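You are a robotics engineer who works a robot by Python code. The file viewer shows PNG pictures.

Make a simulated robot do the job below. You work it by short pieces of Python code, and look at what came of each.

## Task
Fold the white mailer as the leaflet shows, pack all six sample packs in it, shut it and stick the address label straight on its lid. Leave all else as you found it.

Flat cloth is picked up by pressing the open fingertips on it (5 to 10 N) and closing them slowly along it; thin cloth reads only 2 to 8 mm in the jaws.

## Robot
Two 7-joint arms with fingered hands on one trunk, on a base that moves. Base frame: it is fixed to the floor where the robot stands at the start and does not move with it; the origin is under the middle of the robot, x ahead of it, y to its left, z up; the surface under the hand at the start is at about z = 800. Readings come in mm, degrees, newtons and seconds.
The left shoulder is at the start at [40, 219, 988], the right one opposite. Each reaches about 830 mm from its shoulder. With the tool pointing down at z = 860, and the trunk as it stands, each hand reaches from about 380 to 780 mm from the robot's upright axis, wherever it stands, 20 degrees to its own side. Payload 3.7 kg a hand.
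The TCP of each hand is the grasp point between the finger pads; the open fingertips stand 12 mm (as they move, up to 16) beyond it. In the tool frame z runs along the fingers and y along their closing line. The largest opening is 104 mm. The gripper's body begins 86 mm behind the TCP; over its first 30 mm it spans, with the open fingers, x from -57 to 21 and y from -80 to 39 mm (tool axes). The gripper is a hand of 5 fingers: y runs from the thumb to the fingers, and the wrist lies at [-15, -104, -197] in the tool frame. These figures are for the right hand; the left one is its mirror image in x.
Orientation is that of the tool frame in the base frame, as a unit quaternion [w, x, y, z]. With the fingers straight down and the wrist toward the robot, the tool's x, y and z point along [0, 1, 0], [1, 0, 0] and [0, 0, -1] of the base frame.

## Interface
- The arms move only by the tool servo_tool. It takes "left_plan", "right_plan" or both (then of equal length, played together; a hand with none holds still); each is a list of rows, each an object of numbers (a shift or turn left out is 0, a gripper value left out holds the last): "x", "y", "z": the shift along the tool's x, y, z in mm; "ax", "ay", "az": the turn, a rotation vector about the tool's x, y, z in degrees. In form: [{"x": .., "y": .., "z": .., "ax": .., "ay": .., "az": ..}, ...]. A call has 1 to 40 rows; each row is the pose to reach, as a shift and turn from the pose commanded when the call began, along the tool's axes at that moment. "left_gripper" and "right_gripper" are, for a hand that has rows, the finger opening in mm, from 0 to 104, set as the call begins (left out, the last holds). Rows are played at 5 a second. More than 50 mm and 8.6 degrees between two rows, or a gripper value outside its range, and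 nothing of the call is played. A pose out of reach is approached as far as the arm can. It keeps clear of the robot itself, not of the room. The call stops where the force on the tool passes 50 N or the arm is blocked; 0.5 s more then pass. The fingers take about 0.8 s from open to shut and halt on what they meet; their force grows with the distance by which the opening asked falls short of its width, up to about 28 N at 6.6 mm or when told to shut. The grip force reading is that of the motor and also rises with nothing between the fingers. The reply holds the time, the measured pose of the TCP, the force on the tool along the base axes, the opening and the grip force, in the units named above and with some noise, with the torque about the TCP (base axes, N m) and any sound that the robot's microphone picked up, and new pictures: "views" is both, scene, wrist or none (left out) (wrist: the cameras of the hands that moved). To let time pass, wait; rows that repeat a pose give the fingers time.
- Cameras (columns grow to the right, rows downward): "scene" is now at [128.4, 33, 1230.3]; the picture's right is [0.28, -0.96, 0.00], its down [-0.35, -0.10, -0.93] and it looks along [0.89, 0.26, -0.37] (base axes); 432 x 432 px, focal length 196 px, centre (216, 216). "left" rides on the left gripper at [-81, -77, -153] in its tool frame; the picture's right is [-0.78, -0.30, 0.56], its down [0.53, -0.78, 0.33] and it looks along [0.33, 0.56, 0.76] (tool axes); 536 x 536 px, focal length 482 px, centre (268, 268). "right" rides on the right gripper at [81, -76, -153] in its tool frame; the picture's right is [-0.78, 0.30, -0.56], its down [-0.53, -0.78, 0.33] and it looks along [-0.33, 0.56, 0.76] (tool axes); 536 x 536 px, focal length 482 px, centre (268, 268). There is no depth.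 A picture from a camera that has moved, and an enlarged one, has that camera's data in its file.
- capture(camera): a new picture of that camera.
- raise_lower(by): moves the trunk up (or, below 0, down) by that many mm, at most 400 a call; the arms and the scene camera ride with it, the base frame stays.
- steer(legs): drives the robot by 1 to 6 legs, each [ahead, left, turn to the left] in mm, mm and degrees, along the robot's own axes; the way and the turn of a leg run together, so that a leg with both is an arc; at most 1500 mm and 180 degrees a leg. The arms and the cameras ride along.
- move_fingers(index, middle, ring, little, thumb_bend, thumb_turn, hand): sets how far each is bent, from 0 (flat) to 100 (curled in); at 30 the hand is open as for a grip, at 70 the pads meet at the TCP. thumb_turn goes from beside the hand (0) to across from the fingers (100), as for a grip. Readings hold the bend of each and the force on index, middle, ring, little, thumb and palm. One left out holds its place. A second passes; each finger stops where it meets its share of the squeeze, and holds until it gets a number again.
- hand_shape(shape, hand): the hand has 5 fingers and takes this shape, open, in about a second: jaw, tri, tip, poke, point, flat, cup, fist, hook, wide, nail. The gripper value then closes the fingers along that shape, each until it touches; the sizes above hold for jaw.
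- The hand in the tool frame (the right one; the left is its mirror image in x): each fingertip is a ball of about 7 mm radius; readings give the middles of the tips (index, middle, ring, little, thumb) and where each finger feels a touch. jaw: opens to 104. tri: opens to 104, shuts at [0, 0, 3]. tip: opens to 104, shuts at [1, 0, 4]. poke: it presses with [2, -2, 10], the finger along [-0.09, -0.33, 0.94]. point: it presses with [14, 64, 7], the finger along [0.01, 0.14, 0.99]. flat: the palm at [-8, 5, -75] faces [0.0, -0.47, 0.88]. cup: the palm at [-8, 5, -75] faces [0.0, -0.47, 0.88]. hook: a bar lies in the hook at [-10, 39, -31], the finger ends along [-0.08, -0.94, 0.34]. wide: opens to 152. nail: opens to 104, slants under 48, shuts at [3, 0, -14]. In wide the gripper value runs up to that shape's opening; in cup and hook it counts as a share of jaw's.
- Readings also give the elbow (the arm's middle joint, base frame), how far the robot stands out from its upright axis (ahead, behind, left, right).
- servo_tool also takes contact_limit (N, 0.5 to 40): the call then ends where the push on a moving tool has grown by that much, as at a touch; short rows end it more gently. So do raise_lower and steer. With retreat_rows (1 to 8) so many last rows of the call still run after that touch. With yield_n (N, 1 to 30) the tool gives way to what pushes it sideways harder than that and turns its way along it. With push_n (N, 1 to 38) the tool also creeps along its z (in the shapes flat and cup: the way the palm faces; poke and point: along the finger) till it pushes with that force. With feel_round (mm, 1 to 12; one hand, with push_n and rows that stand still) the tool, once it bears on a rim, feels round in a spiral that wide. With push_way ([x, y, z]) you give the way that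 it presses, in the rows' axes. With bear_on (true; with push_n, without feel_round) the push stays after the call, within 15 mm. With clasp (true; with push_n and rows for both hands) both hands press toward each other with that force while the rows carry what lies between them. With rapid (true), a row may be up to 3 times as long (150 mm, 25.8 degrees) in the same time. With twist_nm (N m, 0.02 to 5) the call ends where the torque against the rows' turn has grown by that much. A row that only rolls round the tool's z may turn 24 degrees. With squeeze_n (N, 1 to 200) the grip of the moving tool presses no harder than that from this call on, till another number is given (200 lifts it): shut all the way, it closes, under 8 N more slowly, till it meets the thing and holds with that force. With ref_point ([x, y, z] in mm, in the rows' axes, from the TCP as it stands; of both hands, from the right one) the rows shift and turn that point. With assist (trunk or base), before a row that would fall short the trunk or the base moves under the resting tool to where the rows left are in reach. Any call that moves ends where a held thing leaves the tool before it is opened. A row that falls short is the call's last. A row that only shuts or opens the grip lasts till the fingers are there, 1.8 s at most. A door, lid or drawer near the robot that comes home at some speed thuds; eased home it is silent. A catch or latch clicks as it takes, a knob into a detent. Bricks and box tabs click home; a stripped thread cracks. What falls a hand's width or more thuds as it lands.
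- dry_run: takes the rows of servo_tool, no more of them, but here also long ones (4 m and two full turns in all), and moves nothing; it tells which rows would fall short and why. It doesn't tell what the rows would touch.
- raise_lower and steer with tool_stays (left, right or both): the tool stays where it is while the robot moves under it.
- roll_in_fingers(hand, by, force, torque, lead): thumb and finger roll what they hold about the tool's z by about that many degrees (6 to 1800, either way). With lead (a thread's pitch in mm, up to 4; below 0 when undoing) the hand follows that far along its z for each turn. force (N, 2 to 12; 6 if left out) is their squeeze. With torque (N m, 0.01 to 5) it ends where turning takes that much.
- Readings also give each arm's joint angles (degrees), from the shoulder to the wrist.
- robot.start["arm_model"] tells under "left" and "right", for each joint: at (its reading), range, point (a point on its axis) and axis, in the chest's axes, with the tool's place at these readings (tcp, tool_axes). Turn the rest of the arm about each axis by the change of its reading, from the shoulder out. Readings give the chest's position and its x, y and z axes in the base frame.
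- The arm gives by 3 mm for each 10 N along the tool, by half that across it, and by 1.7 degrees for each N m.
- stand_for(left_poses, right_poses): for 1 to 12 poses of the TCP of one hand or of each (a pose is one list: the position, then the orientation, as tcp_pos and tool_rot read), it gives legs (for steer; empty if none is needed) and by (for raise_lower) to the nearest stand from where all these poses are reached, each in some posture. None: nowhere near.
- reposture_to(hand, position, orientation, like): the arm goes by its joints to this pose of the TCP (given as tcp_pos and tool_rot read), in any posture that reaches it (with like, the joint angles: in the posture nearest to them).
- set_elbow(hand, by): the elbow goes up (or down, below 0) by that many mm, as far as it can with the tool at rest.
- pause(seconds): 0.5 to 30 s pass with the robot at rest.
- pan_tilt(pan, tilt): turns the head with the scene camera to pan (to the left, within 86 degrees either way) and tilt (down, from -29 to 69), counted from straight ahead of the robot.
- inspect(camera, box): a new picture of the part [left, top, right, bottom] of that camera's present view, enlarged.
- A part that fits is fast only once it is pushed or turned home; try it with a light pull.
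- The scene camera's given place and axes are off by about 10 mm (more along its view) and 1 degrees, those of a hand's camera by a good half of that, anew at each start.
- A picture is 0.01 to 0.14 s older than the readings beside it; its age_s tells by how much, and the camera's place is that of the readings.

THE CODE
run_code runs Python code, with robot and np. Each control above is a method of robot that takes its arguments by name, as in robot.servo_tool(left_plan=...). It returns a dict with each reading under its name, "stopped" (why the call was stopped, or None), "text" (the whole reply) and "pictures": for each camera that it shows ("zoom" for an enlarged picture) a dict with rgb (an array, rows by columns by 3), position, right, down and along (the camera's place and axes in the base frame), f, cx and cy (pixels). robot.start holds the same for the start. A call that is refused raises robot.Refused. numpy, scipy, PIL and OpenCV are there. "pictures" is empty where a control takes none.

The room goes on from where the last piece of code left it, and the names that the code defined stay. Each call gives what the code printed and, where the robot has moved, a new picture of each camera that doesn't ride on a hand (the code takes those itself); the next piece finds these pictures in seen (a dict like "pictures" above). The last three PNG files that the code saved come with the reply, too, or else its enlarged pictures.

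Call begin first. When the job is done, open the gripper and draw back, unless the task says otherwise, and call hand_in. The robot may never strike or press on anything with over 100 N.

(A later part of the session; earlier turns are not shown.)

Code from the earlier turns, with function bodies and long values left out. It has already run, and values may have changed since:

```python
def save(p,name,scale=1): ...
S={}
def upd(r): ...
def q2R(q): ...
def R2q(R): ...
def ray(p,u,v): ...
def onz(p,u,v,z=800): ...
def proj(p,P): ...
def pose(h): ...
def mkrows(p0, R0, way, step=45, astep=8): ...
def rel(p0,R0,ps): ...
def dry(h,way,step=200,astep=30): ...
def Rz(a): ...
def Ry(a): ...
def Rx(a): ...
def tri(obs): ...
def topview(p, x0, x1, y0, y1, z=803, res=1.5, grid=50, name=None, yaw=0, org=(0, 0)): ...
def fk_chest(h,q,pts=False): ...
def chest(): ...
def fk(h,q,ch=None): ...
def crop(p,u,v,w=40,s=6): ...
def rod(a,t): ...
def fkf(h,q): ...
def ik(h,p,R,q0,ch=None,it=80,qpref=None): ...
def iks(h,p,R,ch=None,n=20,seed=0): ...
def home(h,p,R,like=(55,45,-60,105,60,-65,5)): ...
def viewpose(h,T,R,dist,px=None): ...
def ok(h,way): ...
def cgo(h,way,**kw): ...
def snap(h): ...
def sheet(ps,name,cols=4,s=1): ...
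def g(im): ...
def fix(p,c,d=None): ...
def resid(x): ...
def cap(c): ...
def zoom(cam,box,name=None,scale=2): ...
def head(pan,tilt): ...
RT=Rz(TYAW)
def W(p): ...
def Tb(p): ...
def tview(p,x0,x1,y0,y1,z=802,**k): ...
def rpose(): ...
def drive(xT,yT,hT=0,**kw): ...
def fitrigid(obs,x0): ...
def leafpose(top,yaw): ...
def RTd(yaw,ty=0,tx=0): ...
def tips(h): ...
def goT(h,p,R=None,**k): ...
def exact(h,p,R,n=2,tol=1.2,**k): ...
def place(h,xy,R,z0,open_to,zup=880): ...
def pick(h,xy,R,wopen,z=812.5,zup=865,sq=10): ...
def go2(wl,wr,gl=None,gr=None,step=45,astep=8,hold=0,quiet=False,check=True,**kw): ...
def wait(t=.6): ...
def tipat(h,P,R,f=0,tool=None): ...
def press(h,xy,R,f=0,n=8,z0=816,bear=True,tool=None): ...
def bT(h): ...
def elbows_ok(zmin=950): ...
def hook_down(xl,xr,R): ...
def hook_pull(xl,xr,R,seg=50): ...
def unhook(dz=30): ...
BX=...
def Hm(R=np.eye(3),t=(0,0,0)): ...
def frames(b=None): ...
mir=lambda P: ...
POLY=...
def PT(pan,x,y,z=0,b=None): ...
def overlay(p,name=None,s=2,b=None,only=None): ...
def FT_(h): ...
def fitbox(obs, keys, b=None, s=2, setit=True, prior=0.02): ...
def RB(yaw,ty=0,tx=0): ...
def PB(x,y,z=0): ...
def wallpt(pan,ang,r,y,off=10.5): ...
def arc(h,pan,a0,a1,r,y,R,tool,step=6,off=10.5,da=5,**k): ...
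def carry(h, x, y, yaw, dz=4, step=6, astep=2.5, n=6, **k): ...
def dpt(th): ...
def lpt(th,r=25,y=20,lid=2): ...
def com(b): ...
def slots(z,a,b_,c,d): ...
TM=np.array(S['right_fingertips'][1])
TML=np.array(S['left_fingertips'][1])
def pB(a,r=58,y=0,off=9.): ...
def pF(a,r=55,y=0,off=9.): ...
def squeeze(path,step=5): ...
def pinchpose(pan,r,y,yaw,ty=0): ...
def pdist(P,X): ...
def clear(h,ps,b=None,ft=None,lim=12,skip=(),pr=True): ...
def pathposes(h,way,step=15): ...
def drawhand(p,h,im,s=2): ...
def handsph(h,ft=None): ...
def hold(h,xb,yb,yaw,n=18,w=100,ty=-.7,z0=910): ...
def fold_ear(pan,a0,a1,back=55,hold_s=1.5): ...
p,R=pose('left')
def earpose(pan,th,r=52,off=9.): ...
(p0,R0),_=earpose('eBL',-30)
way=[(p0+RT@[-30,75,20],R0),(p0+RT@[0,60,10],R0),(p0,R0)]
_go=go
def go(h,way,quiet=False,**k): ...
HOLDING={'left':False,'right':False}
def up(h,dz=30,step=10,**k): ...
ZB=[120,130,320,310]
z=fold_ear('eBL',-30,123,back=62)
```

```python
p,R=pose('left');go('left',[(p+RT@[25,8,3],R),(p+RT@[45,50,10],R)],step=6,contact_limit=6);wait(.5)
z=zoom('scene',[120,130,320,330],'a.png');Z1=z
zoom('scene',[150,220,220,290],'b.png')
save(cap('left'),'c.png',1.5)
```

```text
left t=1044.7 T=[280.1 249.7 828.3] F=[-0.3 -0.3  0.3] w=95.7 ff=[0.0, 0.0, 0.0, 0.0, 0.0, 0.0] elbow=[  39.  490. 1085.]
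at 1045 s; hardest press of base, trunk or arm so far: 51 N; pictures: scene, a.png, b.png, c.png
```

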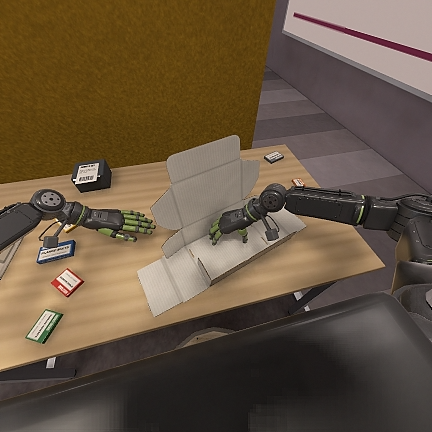

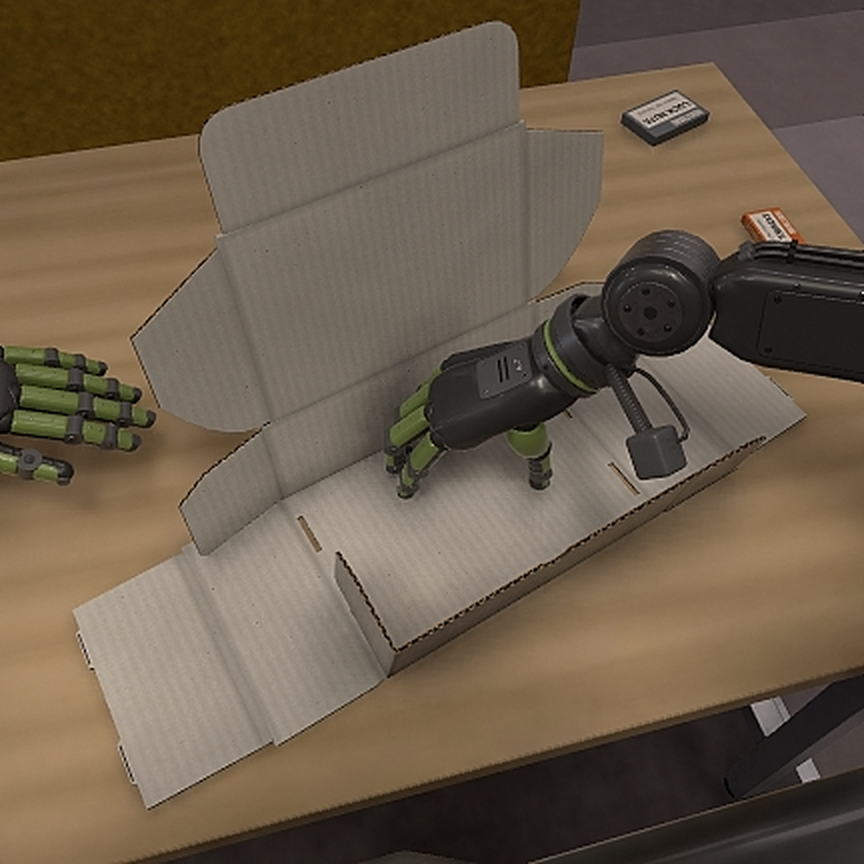

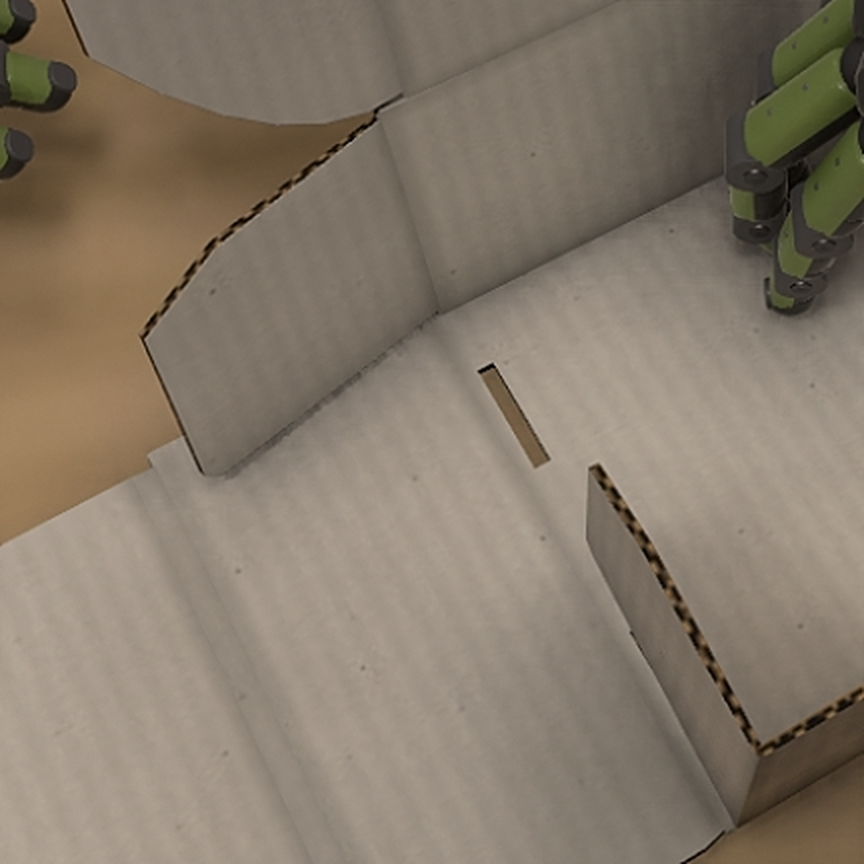

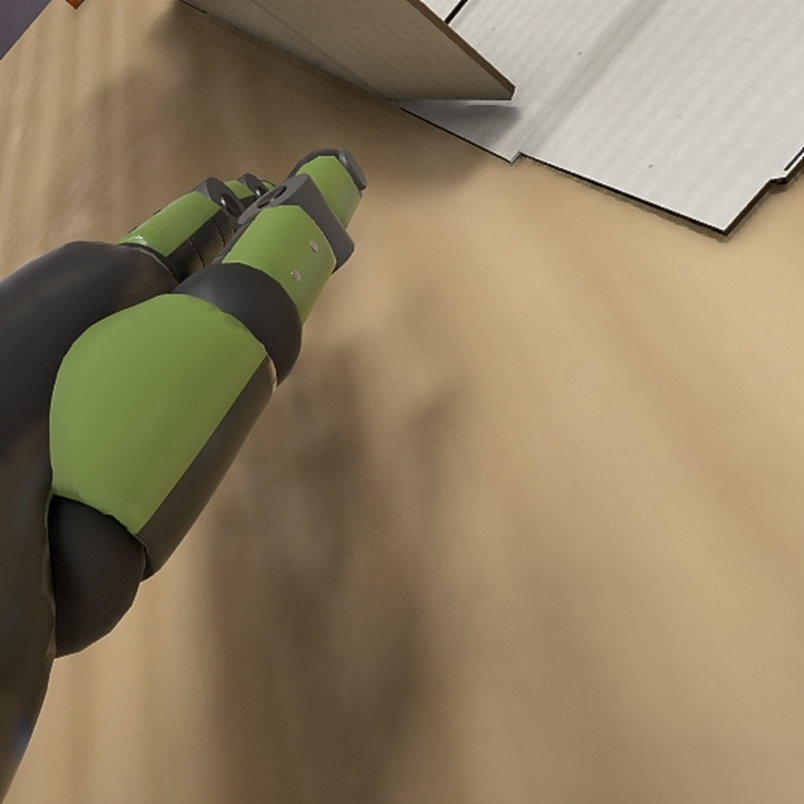

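```python
fitbox(slots(z,(309,533),None,None,(623,478))+[(z,'iR',79,-76,807,416),(z,'iL',79,76,149,808),(z,'iL',79,-76,73,610),(z,'eBL',77,-64,179,508),(z,'eBL',77,-2,203,556),(z,'dR',72,127,604,132),(z,'dL',72,-127,130,341),(z,'lid',158,-114,525,121),(z,'lid',158,114,216,236),(z,'eFL',77,64,337,552),(z,'F',79.5,-122,397,651),(z,'F',79.5,122,700,476),(z,'lid',0,114,270,424)],['x','y','yaw','F','B','eBL','eFL','dL'],b=dict(BX,yaw=19,eBL=12))
up('right',15)
hold('right',-14,-35,72,w=90,z0=828)
def earpose(pan,th,r=55,off=9.):
    h='left' if pan[2]=='L' else 'right';sg=1 if h=='left' else -1
    ysg=1 if pan in('eFL','eBR') else -1;zz=np.interp(th,[0,60,127],[19,24,24])
    yaw=np.interp(th,[-20,0,127],[-25,-25,-105]) if pan[1]=='F' else np.interp(th,[-20,30,127],[-115,-115,-68])
    R=RB(sg*yaw,-3);b=dict(BX,**{pan:th})
    return tipat(h,PT(pan,r,ysg*zz,-off,b),R,tool=TML if h=='left' else TM),b
def fold_ear(pan,a0,a1,back=60,hold_s=1.5):
    h='left' if pan[2]=='L' else 'right'
    way=[earpose(pan,a)[0] for a in np.linspace(a0,a1,max(2,int(abs(a1-a0)/6)))[1:]]
    r=cgo(h,way,step=7,astep=5,contact_limit=4);st=r['stopped'];wait(hold_s);print(FT_(h),S[h+'_finger forces'])
    z=zoom('scene',ZB);a=overlay(z,b=dict(BX,**{pan:a1}),s=1.7)
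    if st: save(a,'a.png');print('JAMMED');return z
    cgo(h,[earpose(pan,a)[0] for a in np.linspace(a1,back,6)[1:]],step=10,quiet=True);wait(1)
    z=zoom('scene',ZB);sheet([a,overlay(z,b=dict(BX,**{pan:90}),s=1.7)],'a.png');return z
(p0,R0),_=earpose('eBL',-12)
way=[(p0+RT@[5,35,10],R0),(p0,R0)]
clear('left',pathposes('left',way));cgo('left',way,step=15,contact_limit=3)
z=fold_ear('eBL',-12,123);save(z,'b.png',2)
```

```text
{'x': 186.2, 'y': -86.2, 'yaw': 17.2, 'F': 79.4, 'B': 80.2, 'eBL': 14.8, 'eFL': 90.5, 'dL': 15.3} res mm [0.8 0.9 0.6 1.  0.7 1.8 0.7 0.4 1.4 1.4 1.8 0.1 1.6 1.4 2. ]
right clear: {}
right t=1052.8 T=[ 182.7 -125.3  813.6] F=[-3.6 -5.2 19. ] w=87.3 ff=[0.0, 13.0, 0.0, 0.0, 6.6, 0.1] elbow=[ -12. -426. 1082.] 
left clear: {'f1tip-table': (11, 5), 'f0tip-eBL': (12, 5)}
left t=1056.5 T=[240.6 217.3 794.1] F=[-0.1  0.5  0.4] w=95.7 ff=[0.0, 0.0, 0.0, 0.0, 0.1, 0.0] elbow=[  35.  486. 1071.] 
left t=1065.6 T=[118.9  96.  811.6] F=[-1.3  0.4  0.8] w=95.7 ff=[0.0, 1.0, 0.0, 0.1, 0.0, 0.0] elbow=[  -3.  485. 1012.] 
[-0.1  0.2  0.4] [0.1, 0.9, 0.0, 0.1, 0.0, 0.0]
at 1071 s; hardest press of base, trunk or arm so far: 51 N; pictures: scene, a.png, b.png
```

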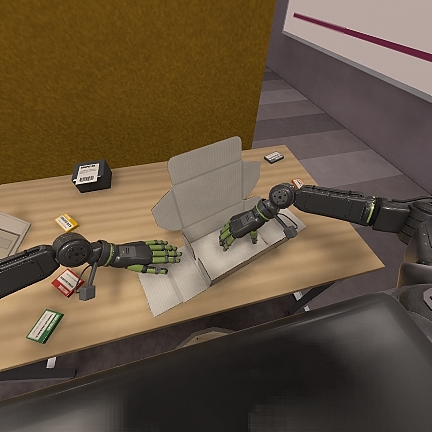

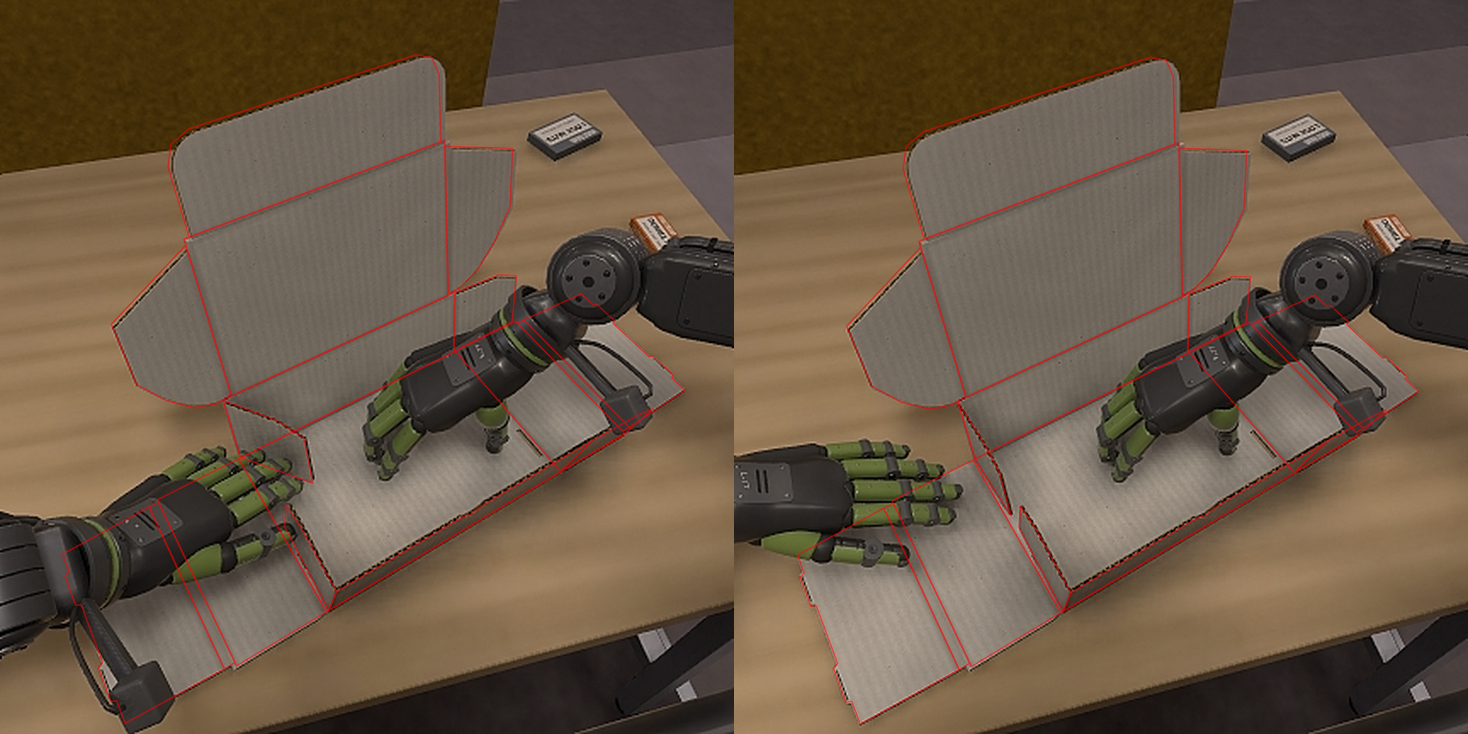

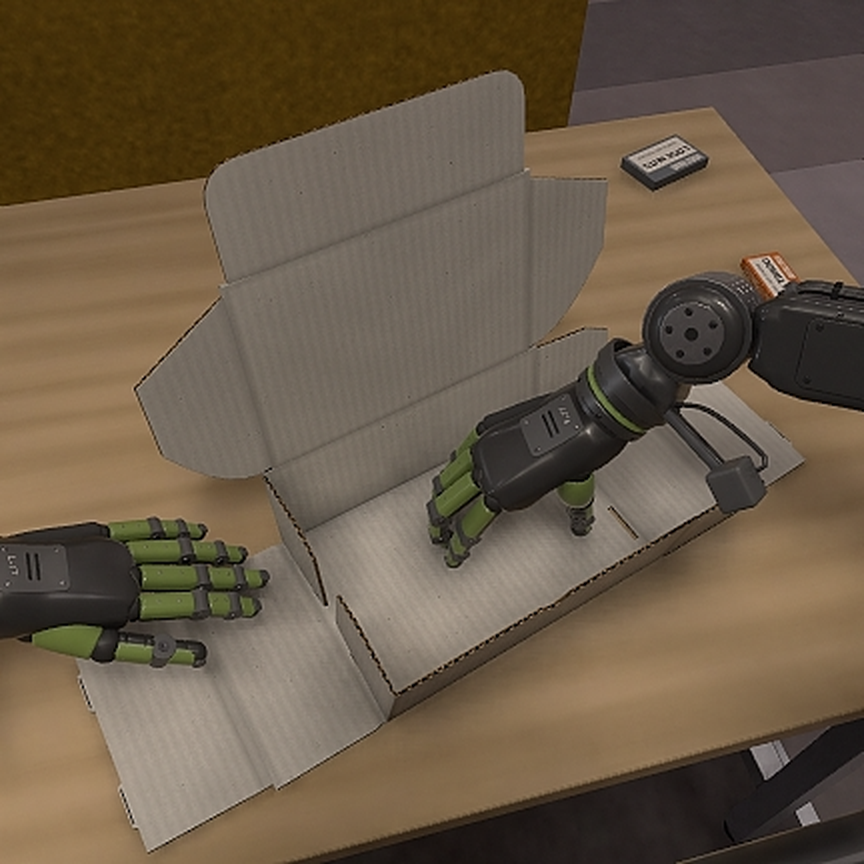

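```python
BX.update(eBL=90,eFL=90)
p,R=pose('left');cgo('left',[(p+RT@[0,50,30],R),(W([130,300,1000]),RTd(-60))],step=25,quiet=True)
up('right',115,step=20)
def grab_front(h='right',y=-25,sq=22):
    Pp,Rp=pinchpose('F',45,y,8 if h=='right' else -8)
    cgo(h,(Pp+[0,0,80],Rp),grip=48,quiet=True,hold=3);exact(h,Pp+[0,0,80],Rp)
    clear(h,pathposes(h,(Pp,Rp)),lim=6)
    r=go(h,(Pp,Rp),step=10,contact_limit=3,quiet=True)
    if r['stopped']: raise RuntimeError('touch')
    exact(h,Pp,Rp);go(h,(Pp,Rp),grip=0,hold=10,squeeze_n=sq);HOLDING[h]=True
def release(h='right',dz=85):
    HOLDING[h]=False;p,R=pose(h);go(h,(p,R),grip=48,hold=8,quiet=True);up(h,dz,step=15)
grab_front()
carry('right',175,-50,-12,dz=2)
p,R=pose('right');go('right',(p-[0,0,2],R),quiet=True)
release()
cgo('right',(W([120,-230,1000]),RTd(50)),quiet=True)
cgo('left',(W([120,260,1050]),RTd(-55)),quiet=True)
drive(-230,-60)
upd(robot.hand_shape(shape='flat',hand='right'));upd(robot.hand_shape(shape='jaw',hand='left'))
head(0,55);z=zoom('scene',[100,100,330,330]);overlay(z,'a.png')
```

```text
NO: right hand would fall short: row 3 (row 3: joint 4 at its end (1 is at the shoulder); short by 30.0 mm and 19.0 degrees; the last pose is in reach with the trunk moved by -250.0 mm; with assist the robot looks for a place from which the rows are in reach)
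Traceback (most recent call last):
  File "code106", line 14, in <module>
    grab_front()
    ~~~~~~~~~~^^
  File "code106", line 7, in grab_front
    cgo(h,(Pp+[0,0,80],Rp),grip=48,quiet=True,hold=3);exact(h,Pp+[0,0,80],Rp)
    ~~~^^^^^^^^^^^^^^^^^^^^^^^^^^^^^^^^^^^^^^^^^^^^^^
  File "code15", line 17, in cgo
    raise RuntimeError('not reachable')
RuntimeError: not reachable
at 1076 s; hardest press of base, trunk or arm so far: 51 N; pictures: scene
```

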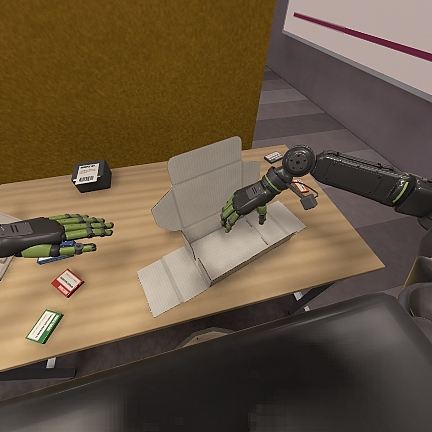

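```python
print(bT('right'));drive(-350,0)
grab_front()
carry('right',175,-50,-12,dz=2)
p,R=pose('right');go('right',(p-[0,0,2],R),quiet=True)
release()
cgo('right',(W([60,-330,1000]),RTd(50)),quiet=True)
cgo('left',(W([20,330,1050]),RTd(-55)),quiet=True)
drive(-230,-80)
upd(robot.hand_shape(shape='flat',hand='right'));upd(robot.hand_shape(shape='jaw',hand='left'))
head(0,55);z=zoom('scene',[100,100,330,330]);overlay(z,'a.png');save(z,'b.png',2)
```

```text
right t=1075.6 T=[ 180.7 -125.5  929.2] F=[-0.4  0.8  0.3] w=90.4 ff=[0.1, 0.0, 0.0, 0.0, 0.0, 0.1] elbow=[ -14. -441. 1125.] 
robot T [-356.6    0.8] 0.4 None [450.0, 327.0, 602.0, 564.0]
right clear: {}
right t=1089.0 T=[ 93.9 -89.4 846.9] F=[ 0.6  1.  -0.4] w=0.3 ff=[12.7, 8.7, 2.3, 0.0, 20.9, 0.1] elbow=[-106. -418. 1053.] 
right t=1093.1 T=[ 93.4  -6.7 849.3] F=[-0.6 -0.4  0.1] w=0.3 ff=[14.0, 5.7, 3.1, 0.1, 22.6, 0.0] elbow=[ -63. -302. 1010.] 
robot T [-231.1  -81. ] 0.5 None [482.0, 327.0, 598.0, 600.0]
at 1108 s; hardest press of base, trunk or arm so far: 51 N; pictures: scene, a.png, b.png
```

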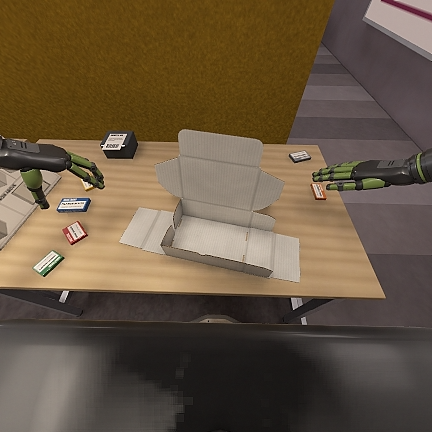

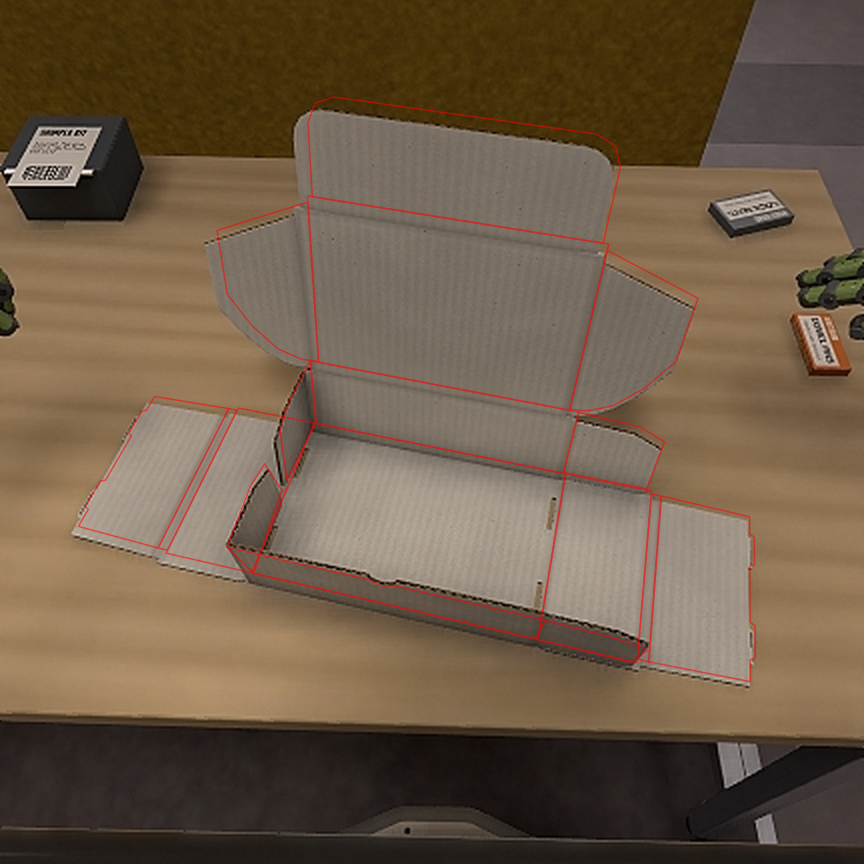

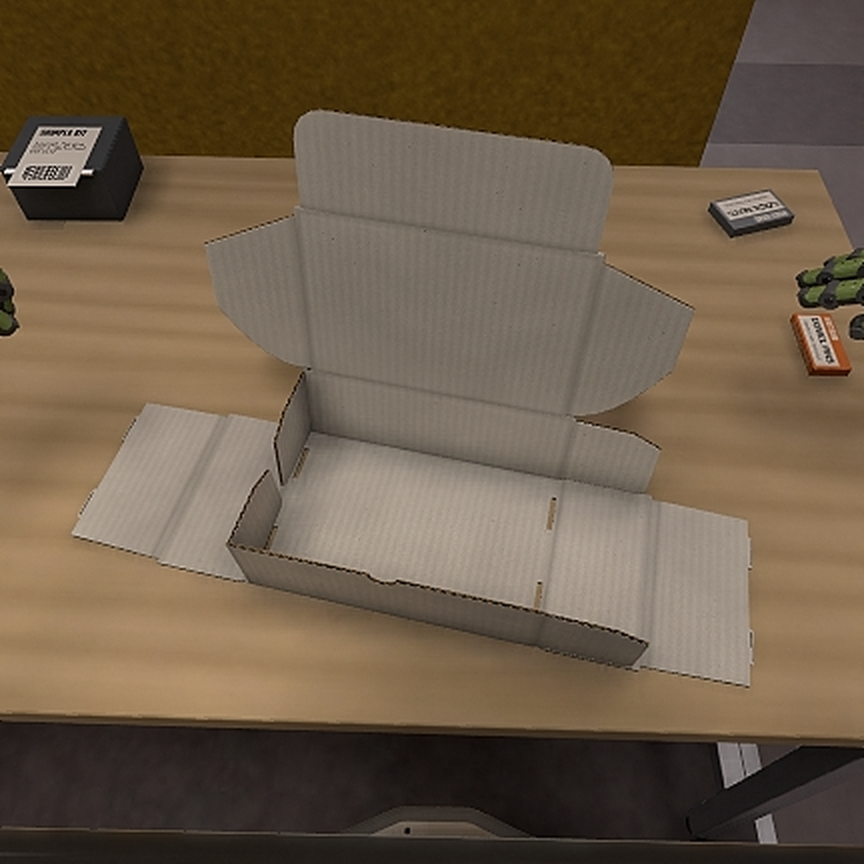

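```python
obs=[(z,'base',42,119.5,302,462),(z,'base',42,-119.5,552,514),(z,'iL',79,76,72,535),(z,'iL',79,-76,147,404),(z,'iR',79,76,747,520),(z,'iR',79,-76,750,686),(z,'F',79.5,-122,228,545),(z,'eFR',77,-64,648,644),(z,'eBR',77,64,661,449),(z,'eFL',77,64,268,470),(z,'lid',158,114,296,207),(z,'lid',158,-114,605,254),(z,'dR',72,127,694,309),(z,'dL',72,-127,205,243)]
fitbox(obs,['x','y','yaw','F','B','eFL','lid','dL'])
print(POLY)
```

```text
{'x': 168.8, 'y': -47.3, 'yaw': -11.4, 'F': 86.5, 'B': 83.9, 'eFL': 91.7, 'lid': -4.9, 'dL': 15.6} res mm [1.8 0.3 0.9 1.3 0.5 0.3 1.  0.9 0.3 1.2 0.5 1.3 0.6 0.1]
{'base': [(-82.0, -124.0), (82.0, -124.0), (82.0, 124.0), (-82.0, 124.0)], 'F': [(0, -122), (79.5, -122), (79.5, -10), (69.5, 0), (79.5, 10), (79.5, 122), (0, 122)], 'B': [(0, -122), (79.5, -122), (79.5, 122), (0, 122)], 'eFL': [(0, 1), (77, 2), (77, 64), (53, 76), (0, 79)], 'eFR': [(0, -1), (77, -2), (77, -64), (53, -76), (0, -79)], 'eBL': [(0, -1), (77, -2), (77, -64), (53, -76), (0, -79)], 'eBR': [(0, 1), (77, 2), (77, 64), (53, 76), (0, 79)], 'lid': [(0, -114.0), (158.0, -114.0), (158.0, 114.0), (0, 114.0)], 'tuck': [(0, -110), (55, -110), (69, -104), (75, -90), (75, 90), (69, 104), (55, 110), (0, 110)], 'dL': [(0, -1), (15, -3), (35, -14), (55, -38), (72, -69), (72, -127), (0, -153)], 'dR': [(0, 1), (15, 3), (35, 14), (55, 38), (72, 69), (72, 127), (0, 153)], 'sL': [(0, -82), (80.0, -82), (80.0, 82), (0, 82)], 'tL': [(0, -79), (9.0, -79), (9.0, 79), (0, 79)], 'iL': [(0, -79), (79.0, -76), (79.0, -58), (83.0, -56), (83.0, -28), (79.0, -26), (79.0, 26), (83.0, 28), (83.0, 56), (79.0, 58), (79.0, 76), (0, 79)], 'sR': [(0, -82), (80.0, -82), (80.0, 82), (0, 82)], 'tR': [(0, -79), (9.0, -79), (9.0, 79), (0, 79)], 'iR': [(0, -79), (79.0, -76), (79.0, -58), (83.0, -56), (83.0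, -28), (79.0, -26), (79.0, 26), (83.0, 28), (83.0, 56), (79.0, 58), (79.0, 76), (0, 79)]}
at 1108 s; hardest press of base, trunk or arm so far: 51 N; pictures: none, as the robot has not moved
```

```python
print(bT('left'),bT('right'))
print({k:v for k,v in S.items() if k not in('text','pictures')})
```

```text
left t=1107.2 T=[ 145.5  256.1 1052.8] F=[-0.1  0.3 -0.4] w=97.0 ff=[0.1, 0.0, 0.1, 0.0, 0.0, 0.0] elbow=[-167.  459. 1189.]  right t=1107.2 T=[ 186.5 -406.7  999.5] F=[-0.8 -0.5  0.8] w=0.3 ff=[0.0, 0.0, 0.0, 0.0, 0.0, 0.0] elbow=[-141. -610. 1176.] 
{'stopped': None, 'time_s': 1107.2, 'left_tcp_pos': [485.9, 305.5, 1052.8], 'left_tool_rot': [0.0, 0.966, 0.257, -0.001], 'left_ft_force': [-0.1, 0.3, -0.4], 'left_wrist_torque': [-0.02, 0.01, 0.01], 'left_width': 97.0, 'left_finger_force': 0.1, 'left_shape': 'jaw', 'left_bend': [31.0, 30.0, 30.0, 31.0, 34.0, 97.0], 'left_finger forces': [0.1, 0.0, 0.1, 0.0, 0.0, 0.0], 'left_fingertips': [[-5.8, 56.8, 3.0], [10.9, 60.0, 4.0], [27.4, 61.2, -0.7], [43.8, 56.1, -18.4], [0.5, -60.5, 0.2]], 'left_joint angles': [79.3, 89.5, -66.8, 115.8, 113.4, -68.7, -30.2], 'left_elbow': [193.2, 535.9, 1189.5], 'right_tcp_pos': [465.5, -358.3, 999.5], 'right_tool_rot': [0.001, 0.385, 0.923, 0.003], 'right_ft_force': [-0.8, -0.4, 0.8], 'right_wrist_torque': [0.03, 0.01, -0.02], 'right_width': 0.3, 'right_finger_force': 0.0, 'right_shape': 'flat', 'right_bend': [0.0, 0.0, 1.0, 0.0, 70.0, 0.0], 'right_finger forces': [0.0, 0.0, 0.0, 0.0, 0.0, 0.0], 'right_fingertips': [[12.1, 96.0, -24.1], [-11.2, 106.2, -19.5], [-32.7, 96.8, -22.7], [-55.0, 76.1, -34.6], [40.3, 57.7, -46.8]], 'right_joint angles': [53.9, 85.4, -49.9, 112.5, 105.1, -60.8, -26.9], 'right_elbow': [120.6, -530.3, 1175.7], 'trunk travel left (down, up)': [-424.0, 48.0], 'robot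 x, y, heading': [79.8, 4.7, -4.8], 'stands out': [510.0, 328.0, 599.0, 599.0], 'chest position': [85.5, 8.4, 1188.0], 'chest axes': [[0.9965, -0.0832, -0.0008], [0.0832, 0.9965, 0.0], [0.0008, -0.0001, 1.0]], 'head pan, tilt': [0.1, 54.9], 'arm_model': {'left': {'at': [9.96, 122.49, 36.26, 120.41, 117.27, -79.92, 45.48], 'range': [[-66.0, 170.0], [-23.0, 147.0], [-147.0, 147.0], [2.0, 144.0], [-164.0, 164.0], [-115.0, 115.0], [-172.0, 172.0]], 'point': [[39.7, 149.3, 0.8], [39.7, 217.8, 0.9], [30.8, 298.0, 51.3], [24.3, 478.8, 181.7], [91.5, 424.4, 223.0], [222.4, 284.7, 277.9], [255.6, 284.8, 234.0]], 'axis': [[0.0, -1.0, -0.0014], [0.9849, -0.0002, 0.1732], [0.093, -0.8428, -0.5301], [0.7003, 0.4339, -0.5668], [-0.6575, 0.7013, -0.2756], [-0.5679, -0.7016, -0.4304], [-0.6026, -0.0017, 0.7981]], 'slides': [False, False, False, False, False, False, False], 'tcp': [327.1, 270.1, 80.7], 'tool_axes': [[-0.0016, 1.0, 0.001], [1.0, 0.0016, 0.001], [0.001, 0.001, -1.0]]}, 'right': {'at': [118.77, 16.4, -78.57, 101.3, -96.06, 100.37, -96.43], 'range': [[-66.0, 170.0], [-23.0, 147.0], [-147.0, 147.0], [2.0, 144.0], [-164.0, 164.0], [-115.0, 115.0], [-172.0, 172.0]], 'point': [[39.7, -152.0, 0.4], [39.7, -220.5, 0.3], [119.7, -247.4, 44.2], [309.3, -291.5, 152.9], [324.5, -201.8, 183.0], [320.4, -7.2, 225.2], [353.5, -7.2, 181.3]], 'axis': [[0.0, -1.0, -0.0014], [0.4816, 0.0012, -0.8764], [0.8407, -0.283, 0.4616], [-0.5211, -0.1912, 0.8318], [-0.0204, 0.9771, 0.2118], [-0.7935, 0.1131, -0.598], [0.602, 0.0014, -0.7985]], 'slides': [False, False, False, False, False, False, False], 'tcp': [424.9, 8.1, 28.0], 'tool_axes': [[0.0, 1.0, 0.0018], [1.0, 0.0, 0.0002], [0.0002, 0.0018, -1.0]]}}, "right joints allow a turn about the tool's z of": [170.0, -160.0], 'right hand out of reach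, approached as far as the arm can': 'row 6 (row 6: joint 4 at its end (1 is at the shoulder); short by 2.0 mm and 9.0 degrees)', 'left_mean force': [0.04, 0.08, 0.06], 'right_mean force': [-0.09, -0.06, 0.16], "left joints allow a turn about the tool's z of": [160.0, -180.0], 'right_touch': [[7.0, 0.2, 4.2], [-11.8, -2.4, 4.1], [-27.4, -4.0, 0.7], None, [0.8, -4.4, 2.6]], 'left_touch': [None, [15.4, 114.0, -18.3], None, None, None], 'stopped in row 13 (left hand)': "the force on the tool changed by as much as was asked; the commanded pose now lies on the row's line, as far along as the tool got", 'stopped in row 11 (left hand)': "the force on the tool changed by as much as was asked; the commanded pose now lies on the row's line, as far along as the tool got", 'stopped in row 10 (right hand)': "the force on the tool changed by as much as was asked; the commanded pose now lies on the row's line, as far along as the tool got", 'stopped in row 9 (right hand)': "the force on the tool changed by as much as was asked; the commanded pose now lies on the row's line, as far along as the tool got", 'stopped in row 9 (left hand)': "the force on the tool changed by as much as was asked; the commanded pose now lies on the row's line, as far along as the tool got", 'stopped in row 8 (right hand)': "the force on the tool changed by as much as was asked; the commanded pose now lies on the row's line, as far along as the tool got", 'stopped in row 11 (right hand)': "the force on the tool changed by as much as was asked; the commanded pose now lies on the row's line, as far along as the tool got", 'stopped in row 10 (left hand)': "the force on the tool changed by as much as was asked; the commanded pose now lies on the row's line, as far along as the tool got", 'left_still pressing with':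 18, 'stopped in row 7 (right hand)': "the force on the tool changed by as much as was asked; the commanded pose now lies on the row's line, as far along as the tool got", 'stopped in row 14 (right hand)': "the force on the tool changed by as much as was asked; the commanded pose now lies on the row's line, as far along as the tool got", 'the left forearm leant on something, up to 53 N': '', 'hardest press of base, trunk or arm so far': '51 N', 'stops so far': 1, 'the left forearm leant on something, up to 23 N': '', 'stopped in row 12 (left hand)': "the force on the tool changed by as much as was asked; the commanded pose now lies on the row's line, as far along as the tool got", 'right_still pressing with': 18, 'stopped in row 3 (right hand)': 'the held thing left the tool; the commanded pose is now the measured one', 'stopped in leg 1': 'the held thing left the tool; the commanded pose is now the measured one'}
at 1108 s; hardest press of base, trunk or arm so far: 51 N; pictures: none, as the robot has not moved
```

```python
print(TM,TML,ZB)
for pan,a0 in (('eBR',-15),('eFR',-15)):
    ps=[earpose(pan,a) for a in np.linspace(a0,123,12)]
    print(pan,[Tb(p[0][0]).round() for p in ps[::3]])
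    clear('right',[p[0] for p in ps],b=[p[1] for p in ps],skip=(pan,))
    p0,R0=ps[0][0]
    print(ok('right',[(p0+[0,0,100],R0)]+[p[0] for p in ps]))
```

```text
[-11.8 104.7 -16.7] [ 10.3 106.  -18.7] [120, 130, 320, 310]
eBR [array([ 252., -341.,  797.]), array([ 217., -338.,  802.]), array([ 165., -313.,  809.]), array([ 128., -268.,  810.])]
right clear: {}
True
eFR [array([ -73., -209.,  798.]), array([ -32., -244.,  802.]), array([  25., -267.,  807.]), array([  79., -260.,  808.])]
right clear: {}
NO: right hand would fall short: row 1, 2, 3, 4, 5, 6, 7, 8, 9 (row 1: joint 4 at its end (1 is at the shoulder); short by 45.0 mm and 5.0 degrees; another posture of the arm reaches the last pose; with assist the robot looks for a place from which the rows are in reach)
False
at 1111 s; hardest press of base, trunk or arm so far: 51 N; pictures: scene
```

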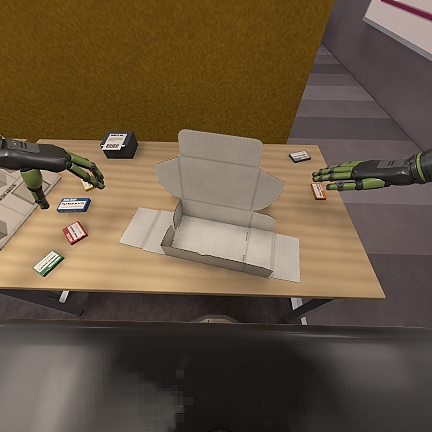

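```python
R=RB(-72,-.7);P=PB(-14,15)
way=[(W([P[0],P[1],1000]),R)]
clear('left',pathposes('left',way+[(W([P[0],P[1],910]),R)]))
print(ok('left',way+[(W([P[0],P[1],810]),R)]))
cgo('left',way,grip=70)
hold('left',-14,15,-72,w=70)
print(S['left_elbow'])
(p0,R0),b=earpose('eBR',-18)
way=[(p0+[0,0,170],R0),(p0+[0,0,60],R0),(p0,R0)]
clear('right',pathposes('right',way))
print(ok('right',way))
ZB=[150,150,330,330]
z=zoom('scene',ZB);overlay(z,'a.png')
```

```text
left clear: {}
True
left t=1115.2 T=[ 156.1  -29.9 1000.6] F=[ 1.  -0.7  0.3] w=72.4 ff=[0.0, 0.0, 0.0, 0.1, 0.1, 0.0] elbow=[  51.  346. 1145.] 
left clear: {}
left t=1125.3 T=[159.9 -31.5 814.4] F=[-1.5  2.7 19.2] w=69.0 ff=[2.6, 2.8, 0.1, 0.0, 13.3, 0.0] elbow=[  29.  335. 1059.] 
[377.4, 394.9, 1058.8]
right clear: {'f1-dR': (-10, 10), 'f1tip-dR': (-8, 12), 'f0tip-eBR': (-8, 19), 'f0-eBR': (-3, 20), 'f0tip-dR': (6, 14), 'f0-dR': (7, 14), 'f2tip-dR': (8, 10), 'f2-dR': (8, 10), 'f1tip-eBR': (9, 18)}
True
at 1125 s; hardest press of base, trunk or arm so far: 51 N; pictures: scene, a.png
```

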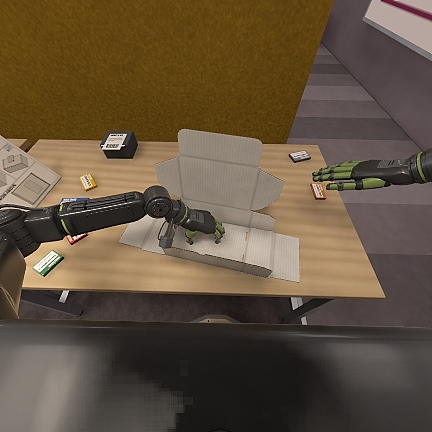

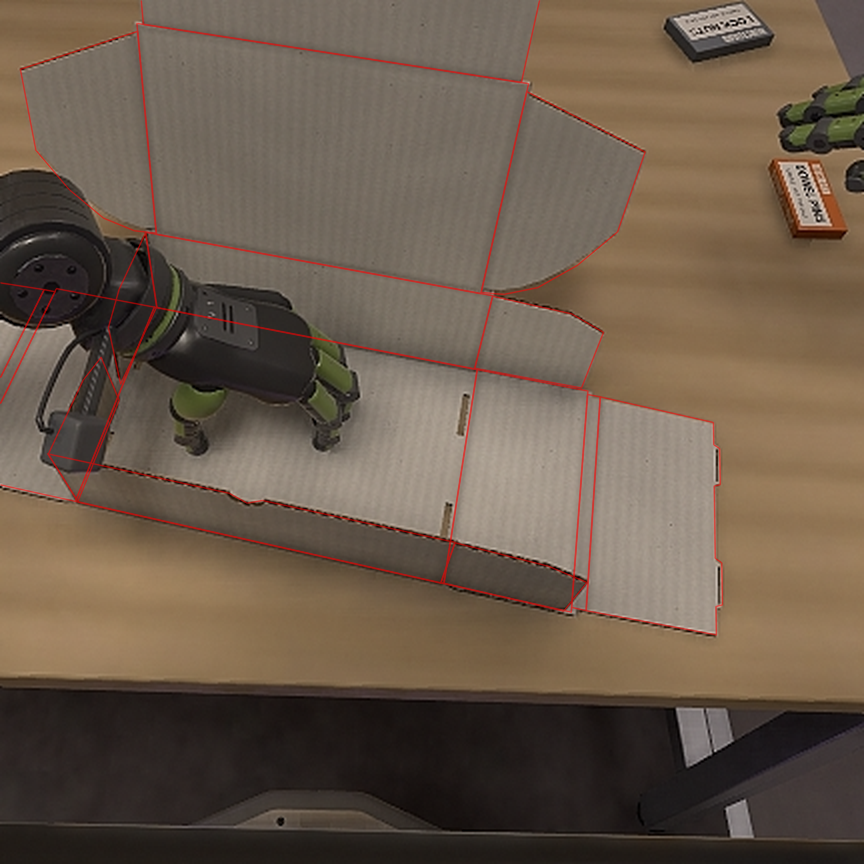

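```python
ex=RT@Rz(BX['yaw'])@np.array([1.,0,0]);ey=RT@Rz(BX['yaw'])@np.array([0,1.,0])
for a0 in(-20,-28,-35):
    (p0,R0),b=earpose('eBR',a0)
    way=[(p0-60*ey+[0,0,120],R0),(p0-60*ey,R0),(p0,R0)]
    print(a0);clear('right',pathposes('right',way));print(ok('right',way))
ps=[earpose('eBR',a) for a in np.linspace(-30,123,18)]
for p,b in ps[:8]:
    r=clear('right',[p],b=b,pr=False);print(round(b['eBR']),{k[0]:v[0] for k,v in r.items()})
```

```text
-20
right clear: {'f0tip-eBR': (-1, 23), 'f0-eBR': (2, 23)}
True
-28
right clear: {'f0tip-eBR': (5, 22), 'f0-eBR': (8, 23)}
True
-35
right clear: {'f0tip-eBR': (10, 22)}
True
-30 {'f0': 8, 'f0tip': 9, 'f1': -7, 'f1tip': -2}
-21 {'f0': 5, 'f0tip': 8, 'f1': -5, 'f1tip': -2}
-12 {'f0': 2, 'f0tip': 6, 'f1': -3, 'f1tip': -2}
-3 {'f0': 0, 'f0tip': 3, 'f1': 0, 'f1tip': -2}
6 {'f0': -1, 'f0tip': 0, 'f1': 2, 'f1tip': -3}
15 {'f0': 0, 'f0tip': -3, 'f1': 4, 'f1tip': -3}
24 {'f0': 3, 'f0tip': -6, 'f1': 5, 'f1tip': -3}
33 {'f0': 5, 'f0tip': -5, 'f1': 7, 'f1tip': -3}
at 1125 s; hardest press of base, trunk or arm so far: 51 N; pictures: scene
```

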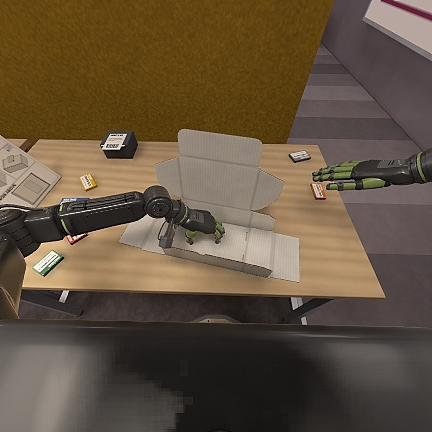

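```python
(p0,R0),b=earpose('eBR',-33)
cgo('right',[(p0-60*ey+[0,0,150],R0)],quiet=True)
cgo('right',[(p0-60*ey+[0,0,30],R0)],step=20,quiet=True)
r=cgo('right',[(p0-50*ey,R0),(p0,R0)],step=8,contact_limit=3)
print(tips('right'),S['right_elbow'])
z=zoom('scene',ZB);overlay(z,'a.png')
```

```text
right t=1133.6 T=[ 270.  -336.3  794.1] F=[ 0.5 -0.5  0.1] w=0.3 ff=[0.0, 0.0, 0.1, 0.0, 0.0, 0.0] elbow=[  23. -486. 1045.] 
[[ 236.2 -247.   822.8]
 [ 256.4 -231.4  818.7]
 [ 278.9 -235.4  822.5]
 [ 306.4 -252.2  833.5]
 [ 217.9 -291.8  843.6]] [295.1, -421.7, 1044.6]
at 1134 s; hardest press of base, trunk or arm so far: 51 N; pictures: scene, a.png
```

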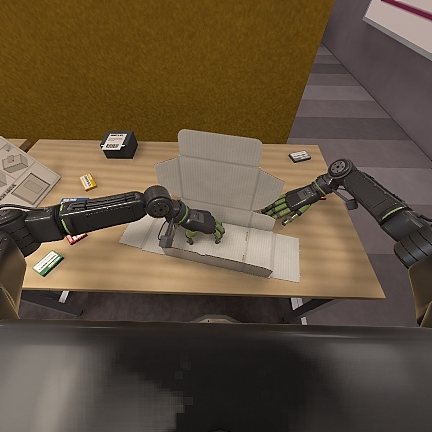

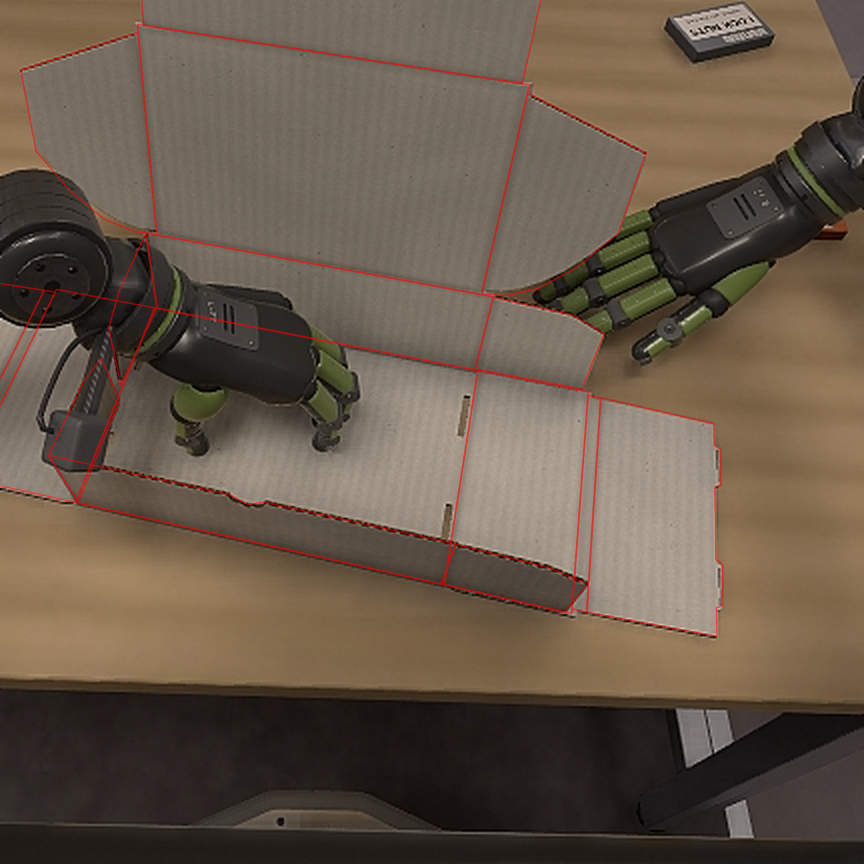

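```python
z=fold_ear('eBR',-33,124,back=60)
print(bT('left'))
```

```text
right t=1144.1 T=[ 117.3 -233.   809.5] F=[-0.3 -0.5  0.1] w=95.9 ff=[0.1, 0.7, 0.1, 0.0, 0.0, 0.0] elbow=[-102. -570. 1049.] 
[-1.5 -0.3 -0.1] [0.0, 0.9, 0.0, 0.0, 0.1, 0.0]
left t=1149.7 T=[160.2 -31.8 814.3] F=[-0.8  0.2 17.4] w=68.9 ff=[2.9, 0.9, 0.0, 0.1, 13.9, 0.0] elbow=[  29.  337. 1057.]
at 1150 s; hardest press of base, trunk or arm so far: 51 N; pictures: scene, a.png
```

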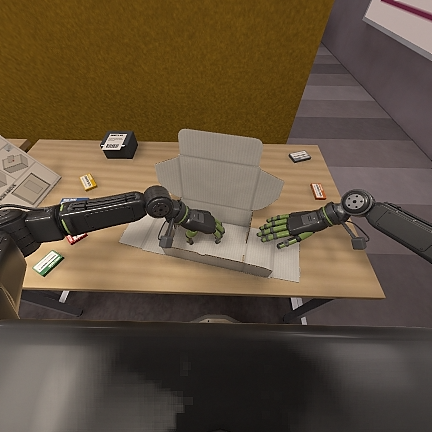

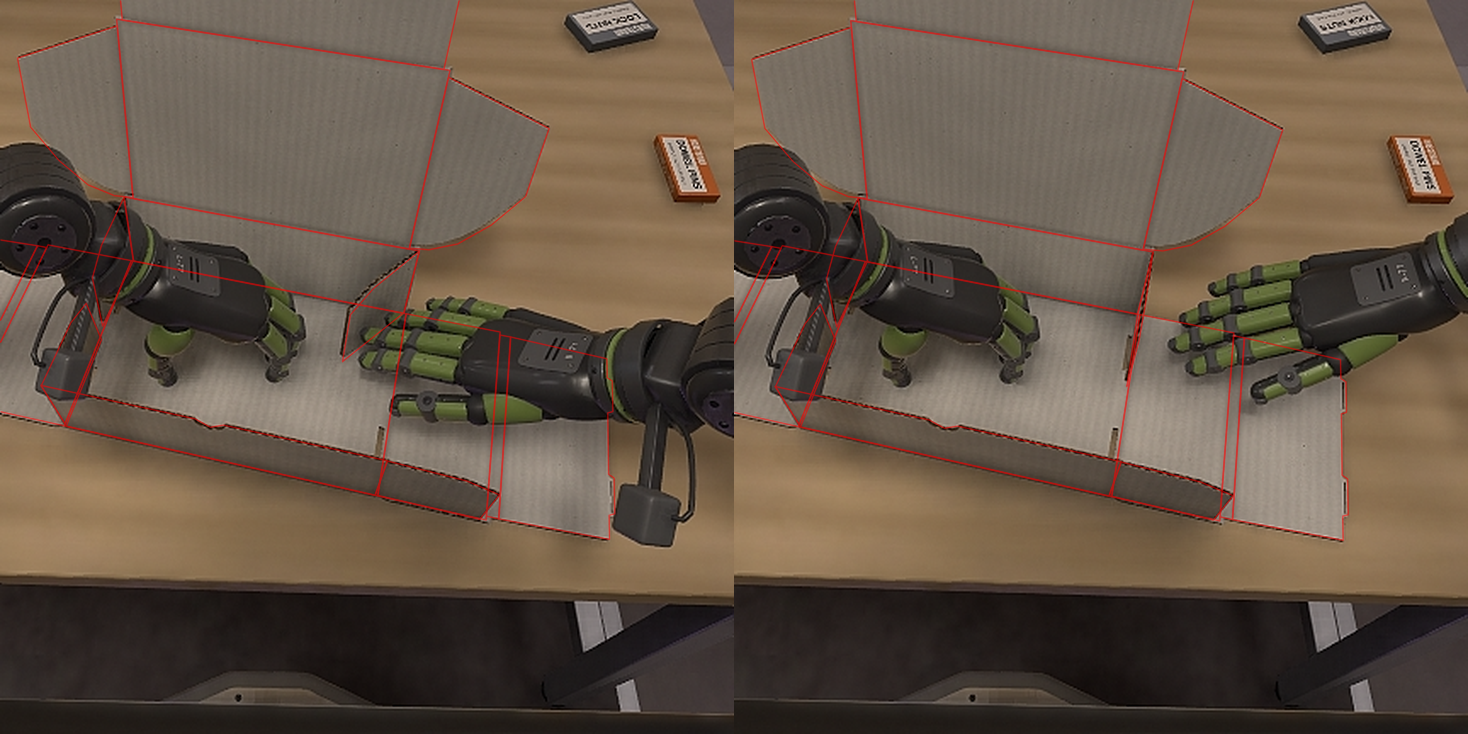

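```python
BX['eBR']=91
up('right',130,step=20)
FY0=60
def earpose(pan,th,r=55,off=9.):
    h='left' if pan[2]=='L' else 'right';sg=1 if h=='left' else -1
    ysg=1 if pan in('eFL','eBR') else -1;zz=np.interp(th,[0,60,127],[19,24,24])
    yaw=np.interp(th,[-20,20,127],[-FY0,-FY0,-105]) if pan[1]=='F' else np.interp(th,[-20,30,127],[-115,-115,-68])
    R=RB(sg*yaw,-3);b=dict(BX,**{pan:th})
    return tipat(h,PT(pan,r,ysg*zz,-off,b),R,tool=TML if h=='left' else TM),b
for FY0 in(45,55,65):
    ps=[earpose('eFR',a) for a in np.linspace(-25,124,14)]
    clear('right',[p[0] for p in ps],b=[p[1] for p in ps],skip=('eFR',))
    p0,R0=ps[0][0];clear('right',[(p0,R0)])
    print(FY0,ok('right',[(p0+[0,0,130],R0)]+[p[0] for p in ps]))
```

```text
right clear: {'f3-eBR': (-5, 13), 'f3tip-eBR': (-5, 13), 'f2-eBR': (7, 12), 'f2tip-eBR': (8, 11)}
right clear: {'f2tip-eFR': (11, 0)}
NO: right hand would fall short: row 1, 2, 3, 4, 5, 6, 7, 8, 9 (row 1: joint 4 at its end (1 is at the shoulder); short by 8.0 mm and 2.0 degrees; another posture of the arm reaches the last pose; with assist the robot looks for a place from which the rows are in reach)
45 False
right clear: {'f3-eBR': (-5, 13), 'f3tip-eBR': (-4, 13), 'f2-eBR': (6, 12), 'f2tip-eBR': (8, 11)}
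right clear: {'f2tip-eFR': (8, 0)}
NO: right hand would fall short: row 2, 3, 4, 5, 6, 7, 8 (row 2: joint 4 at its end (1 is at the shoulder); short by 112.0 mm and 21.0 degrees; another posture of the arm reaches the last pose; with assist the robot looks for a place from which the rows are in reach)
55 False
right clear: {'f3-eBR': (-6, 13), 'f3tip-eBR': (-4, 13), 'f2-eBR': (6, 12), 'f2tip-eBR': (7, 11)}
right clear: {'f2tip-eFR': (5, 0), 'f3tip-eFR': (7, 0), 'f2-eFR': (8, 0)}
NO: right hand would fall short: row 2, 3, 4, 5, 6 (row 2: joint 4 at its end (1 is at the shoulder); short by 90.0 mm and 15.0 degrees; another posture of the arm reaches the last pose; with assist the robot looks for a place from which the rows are in reach)
65 False
at 1152 s; hardest press of base, trunk or arm so far: 51 N; pictures: scene
```

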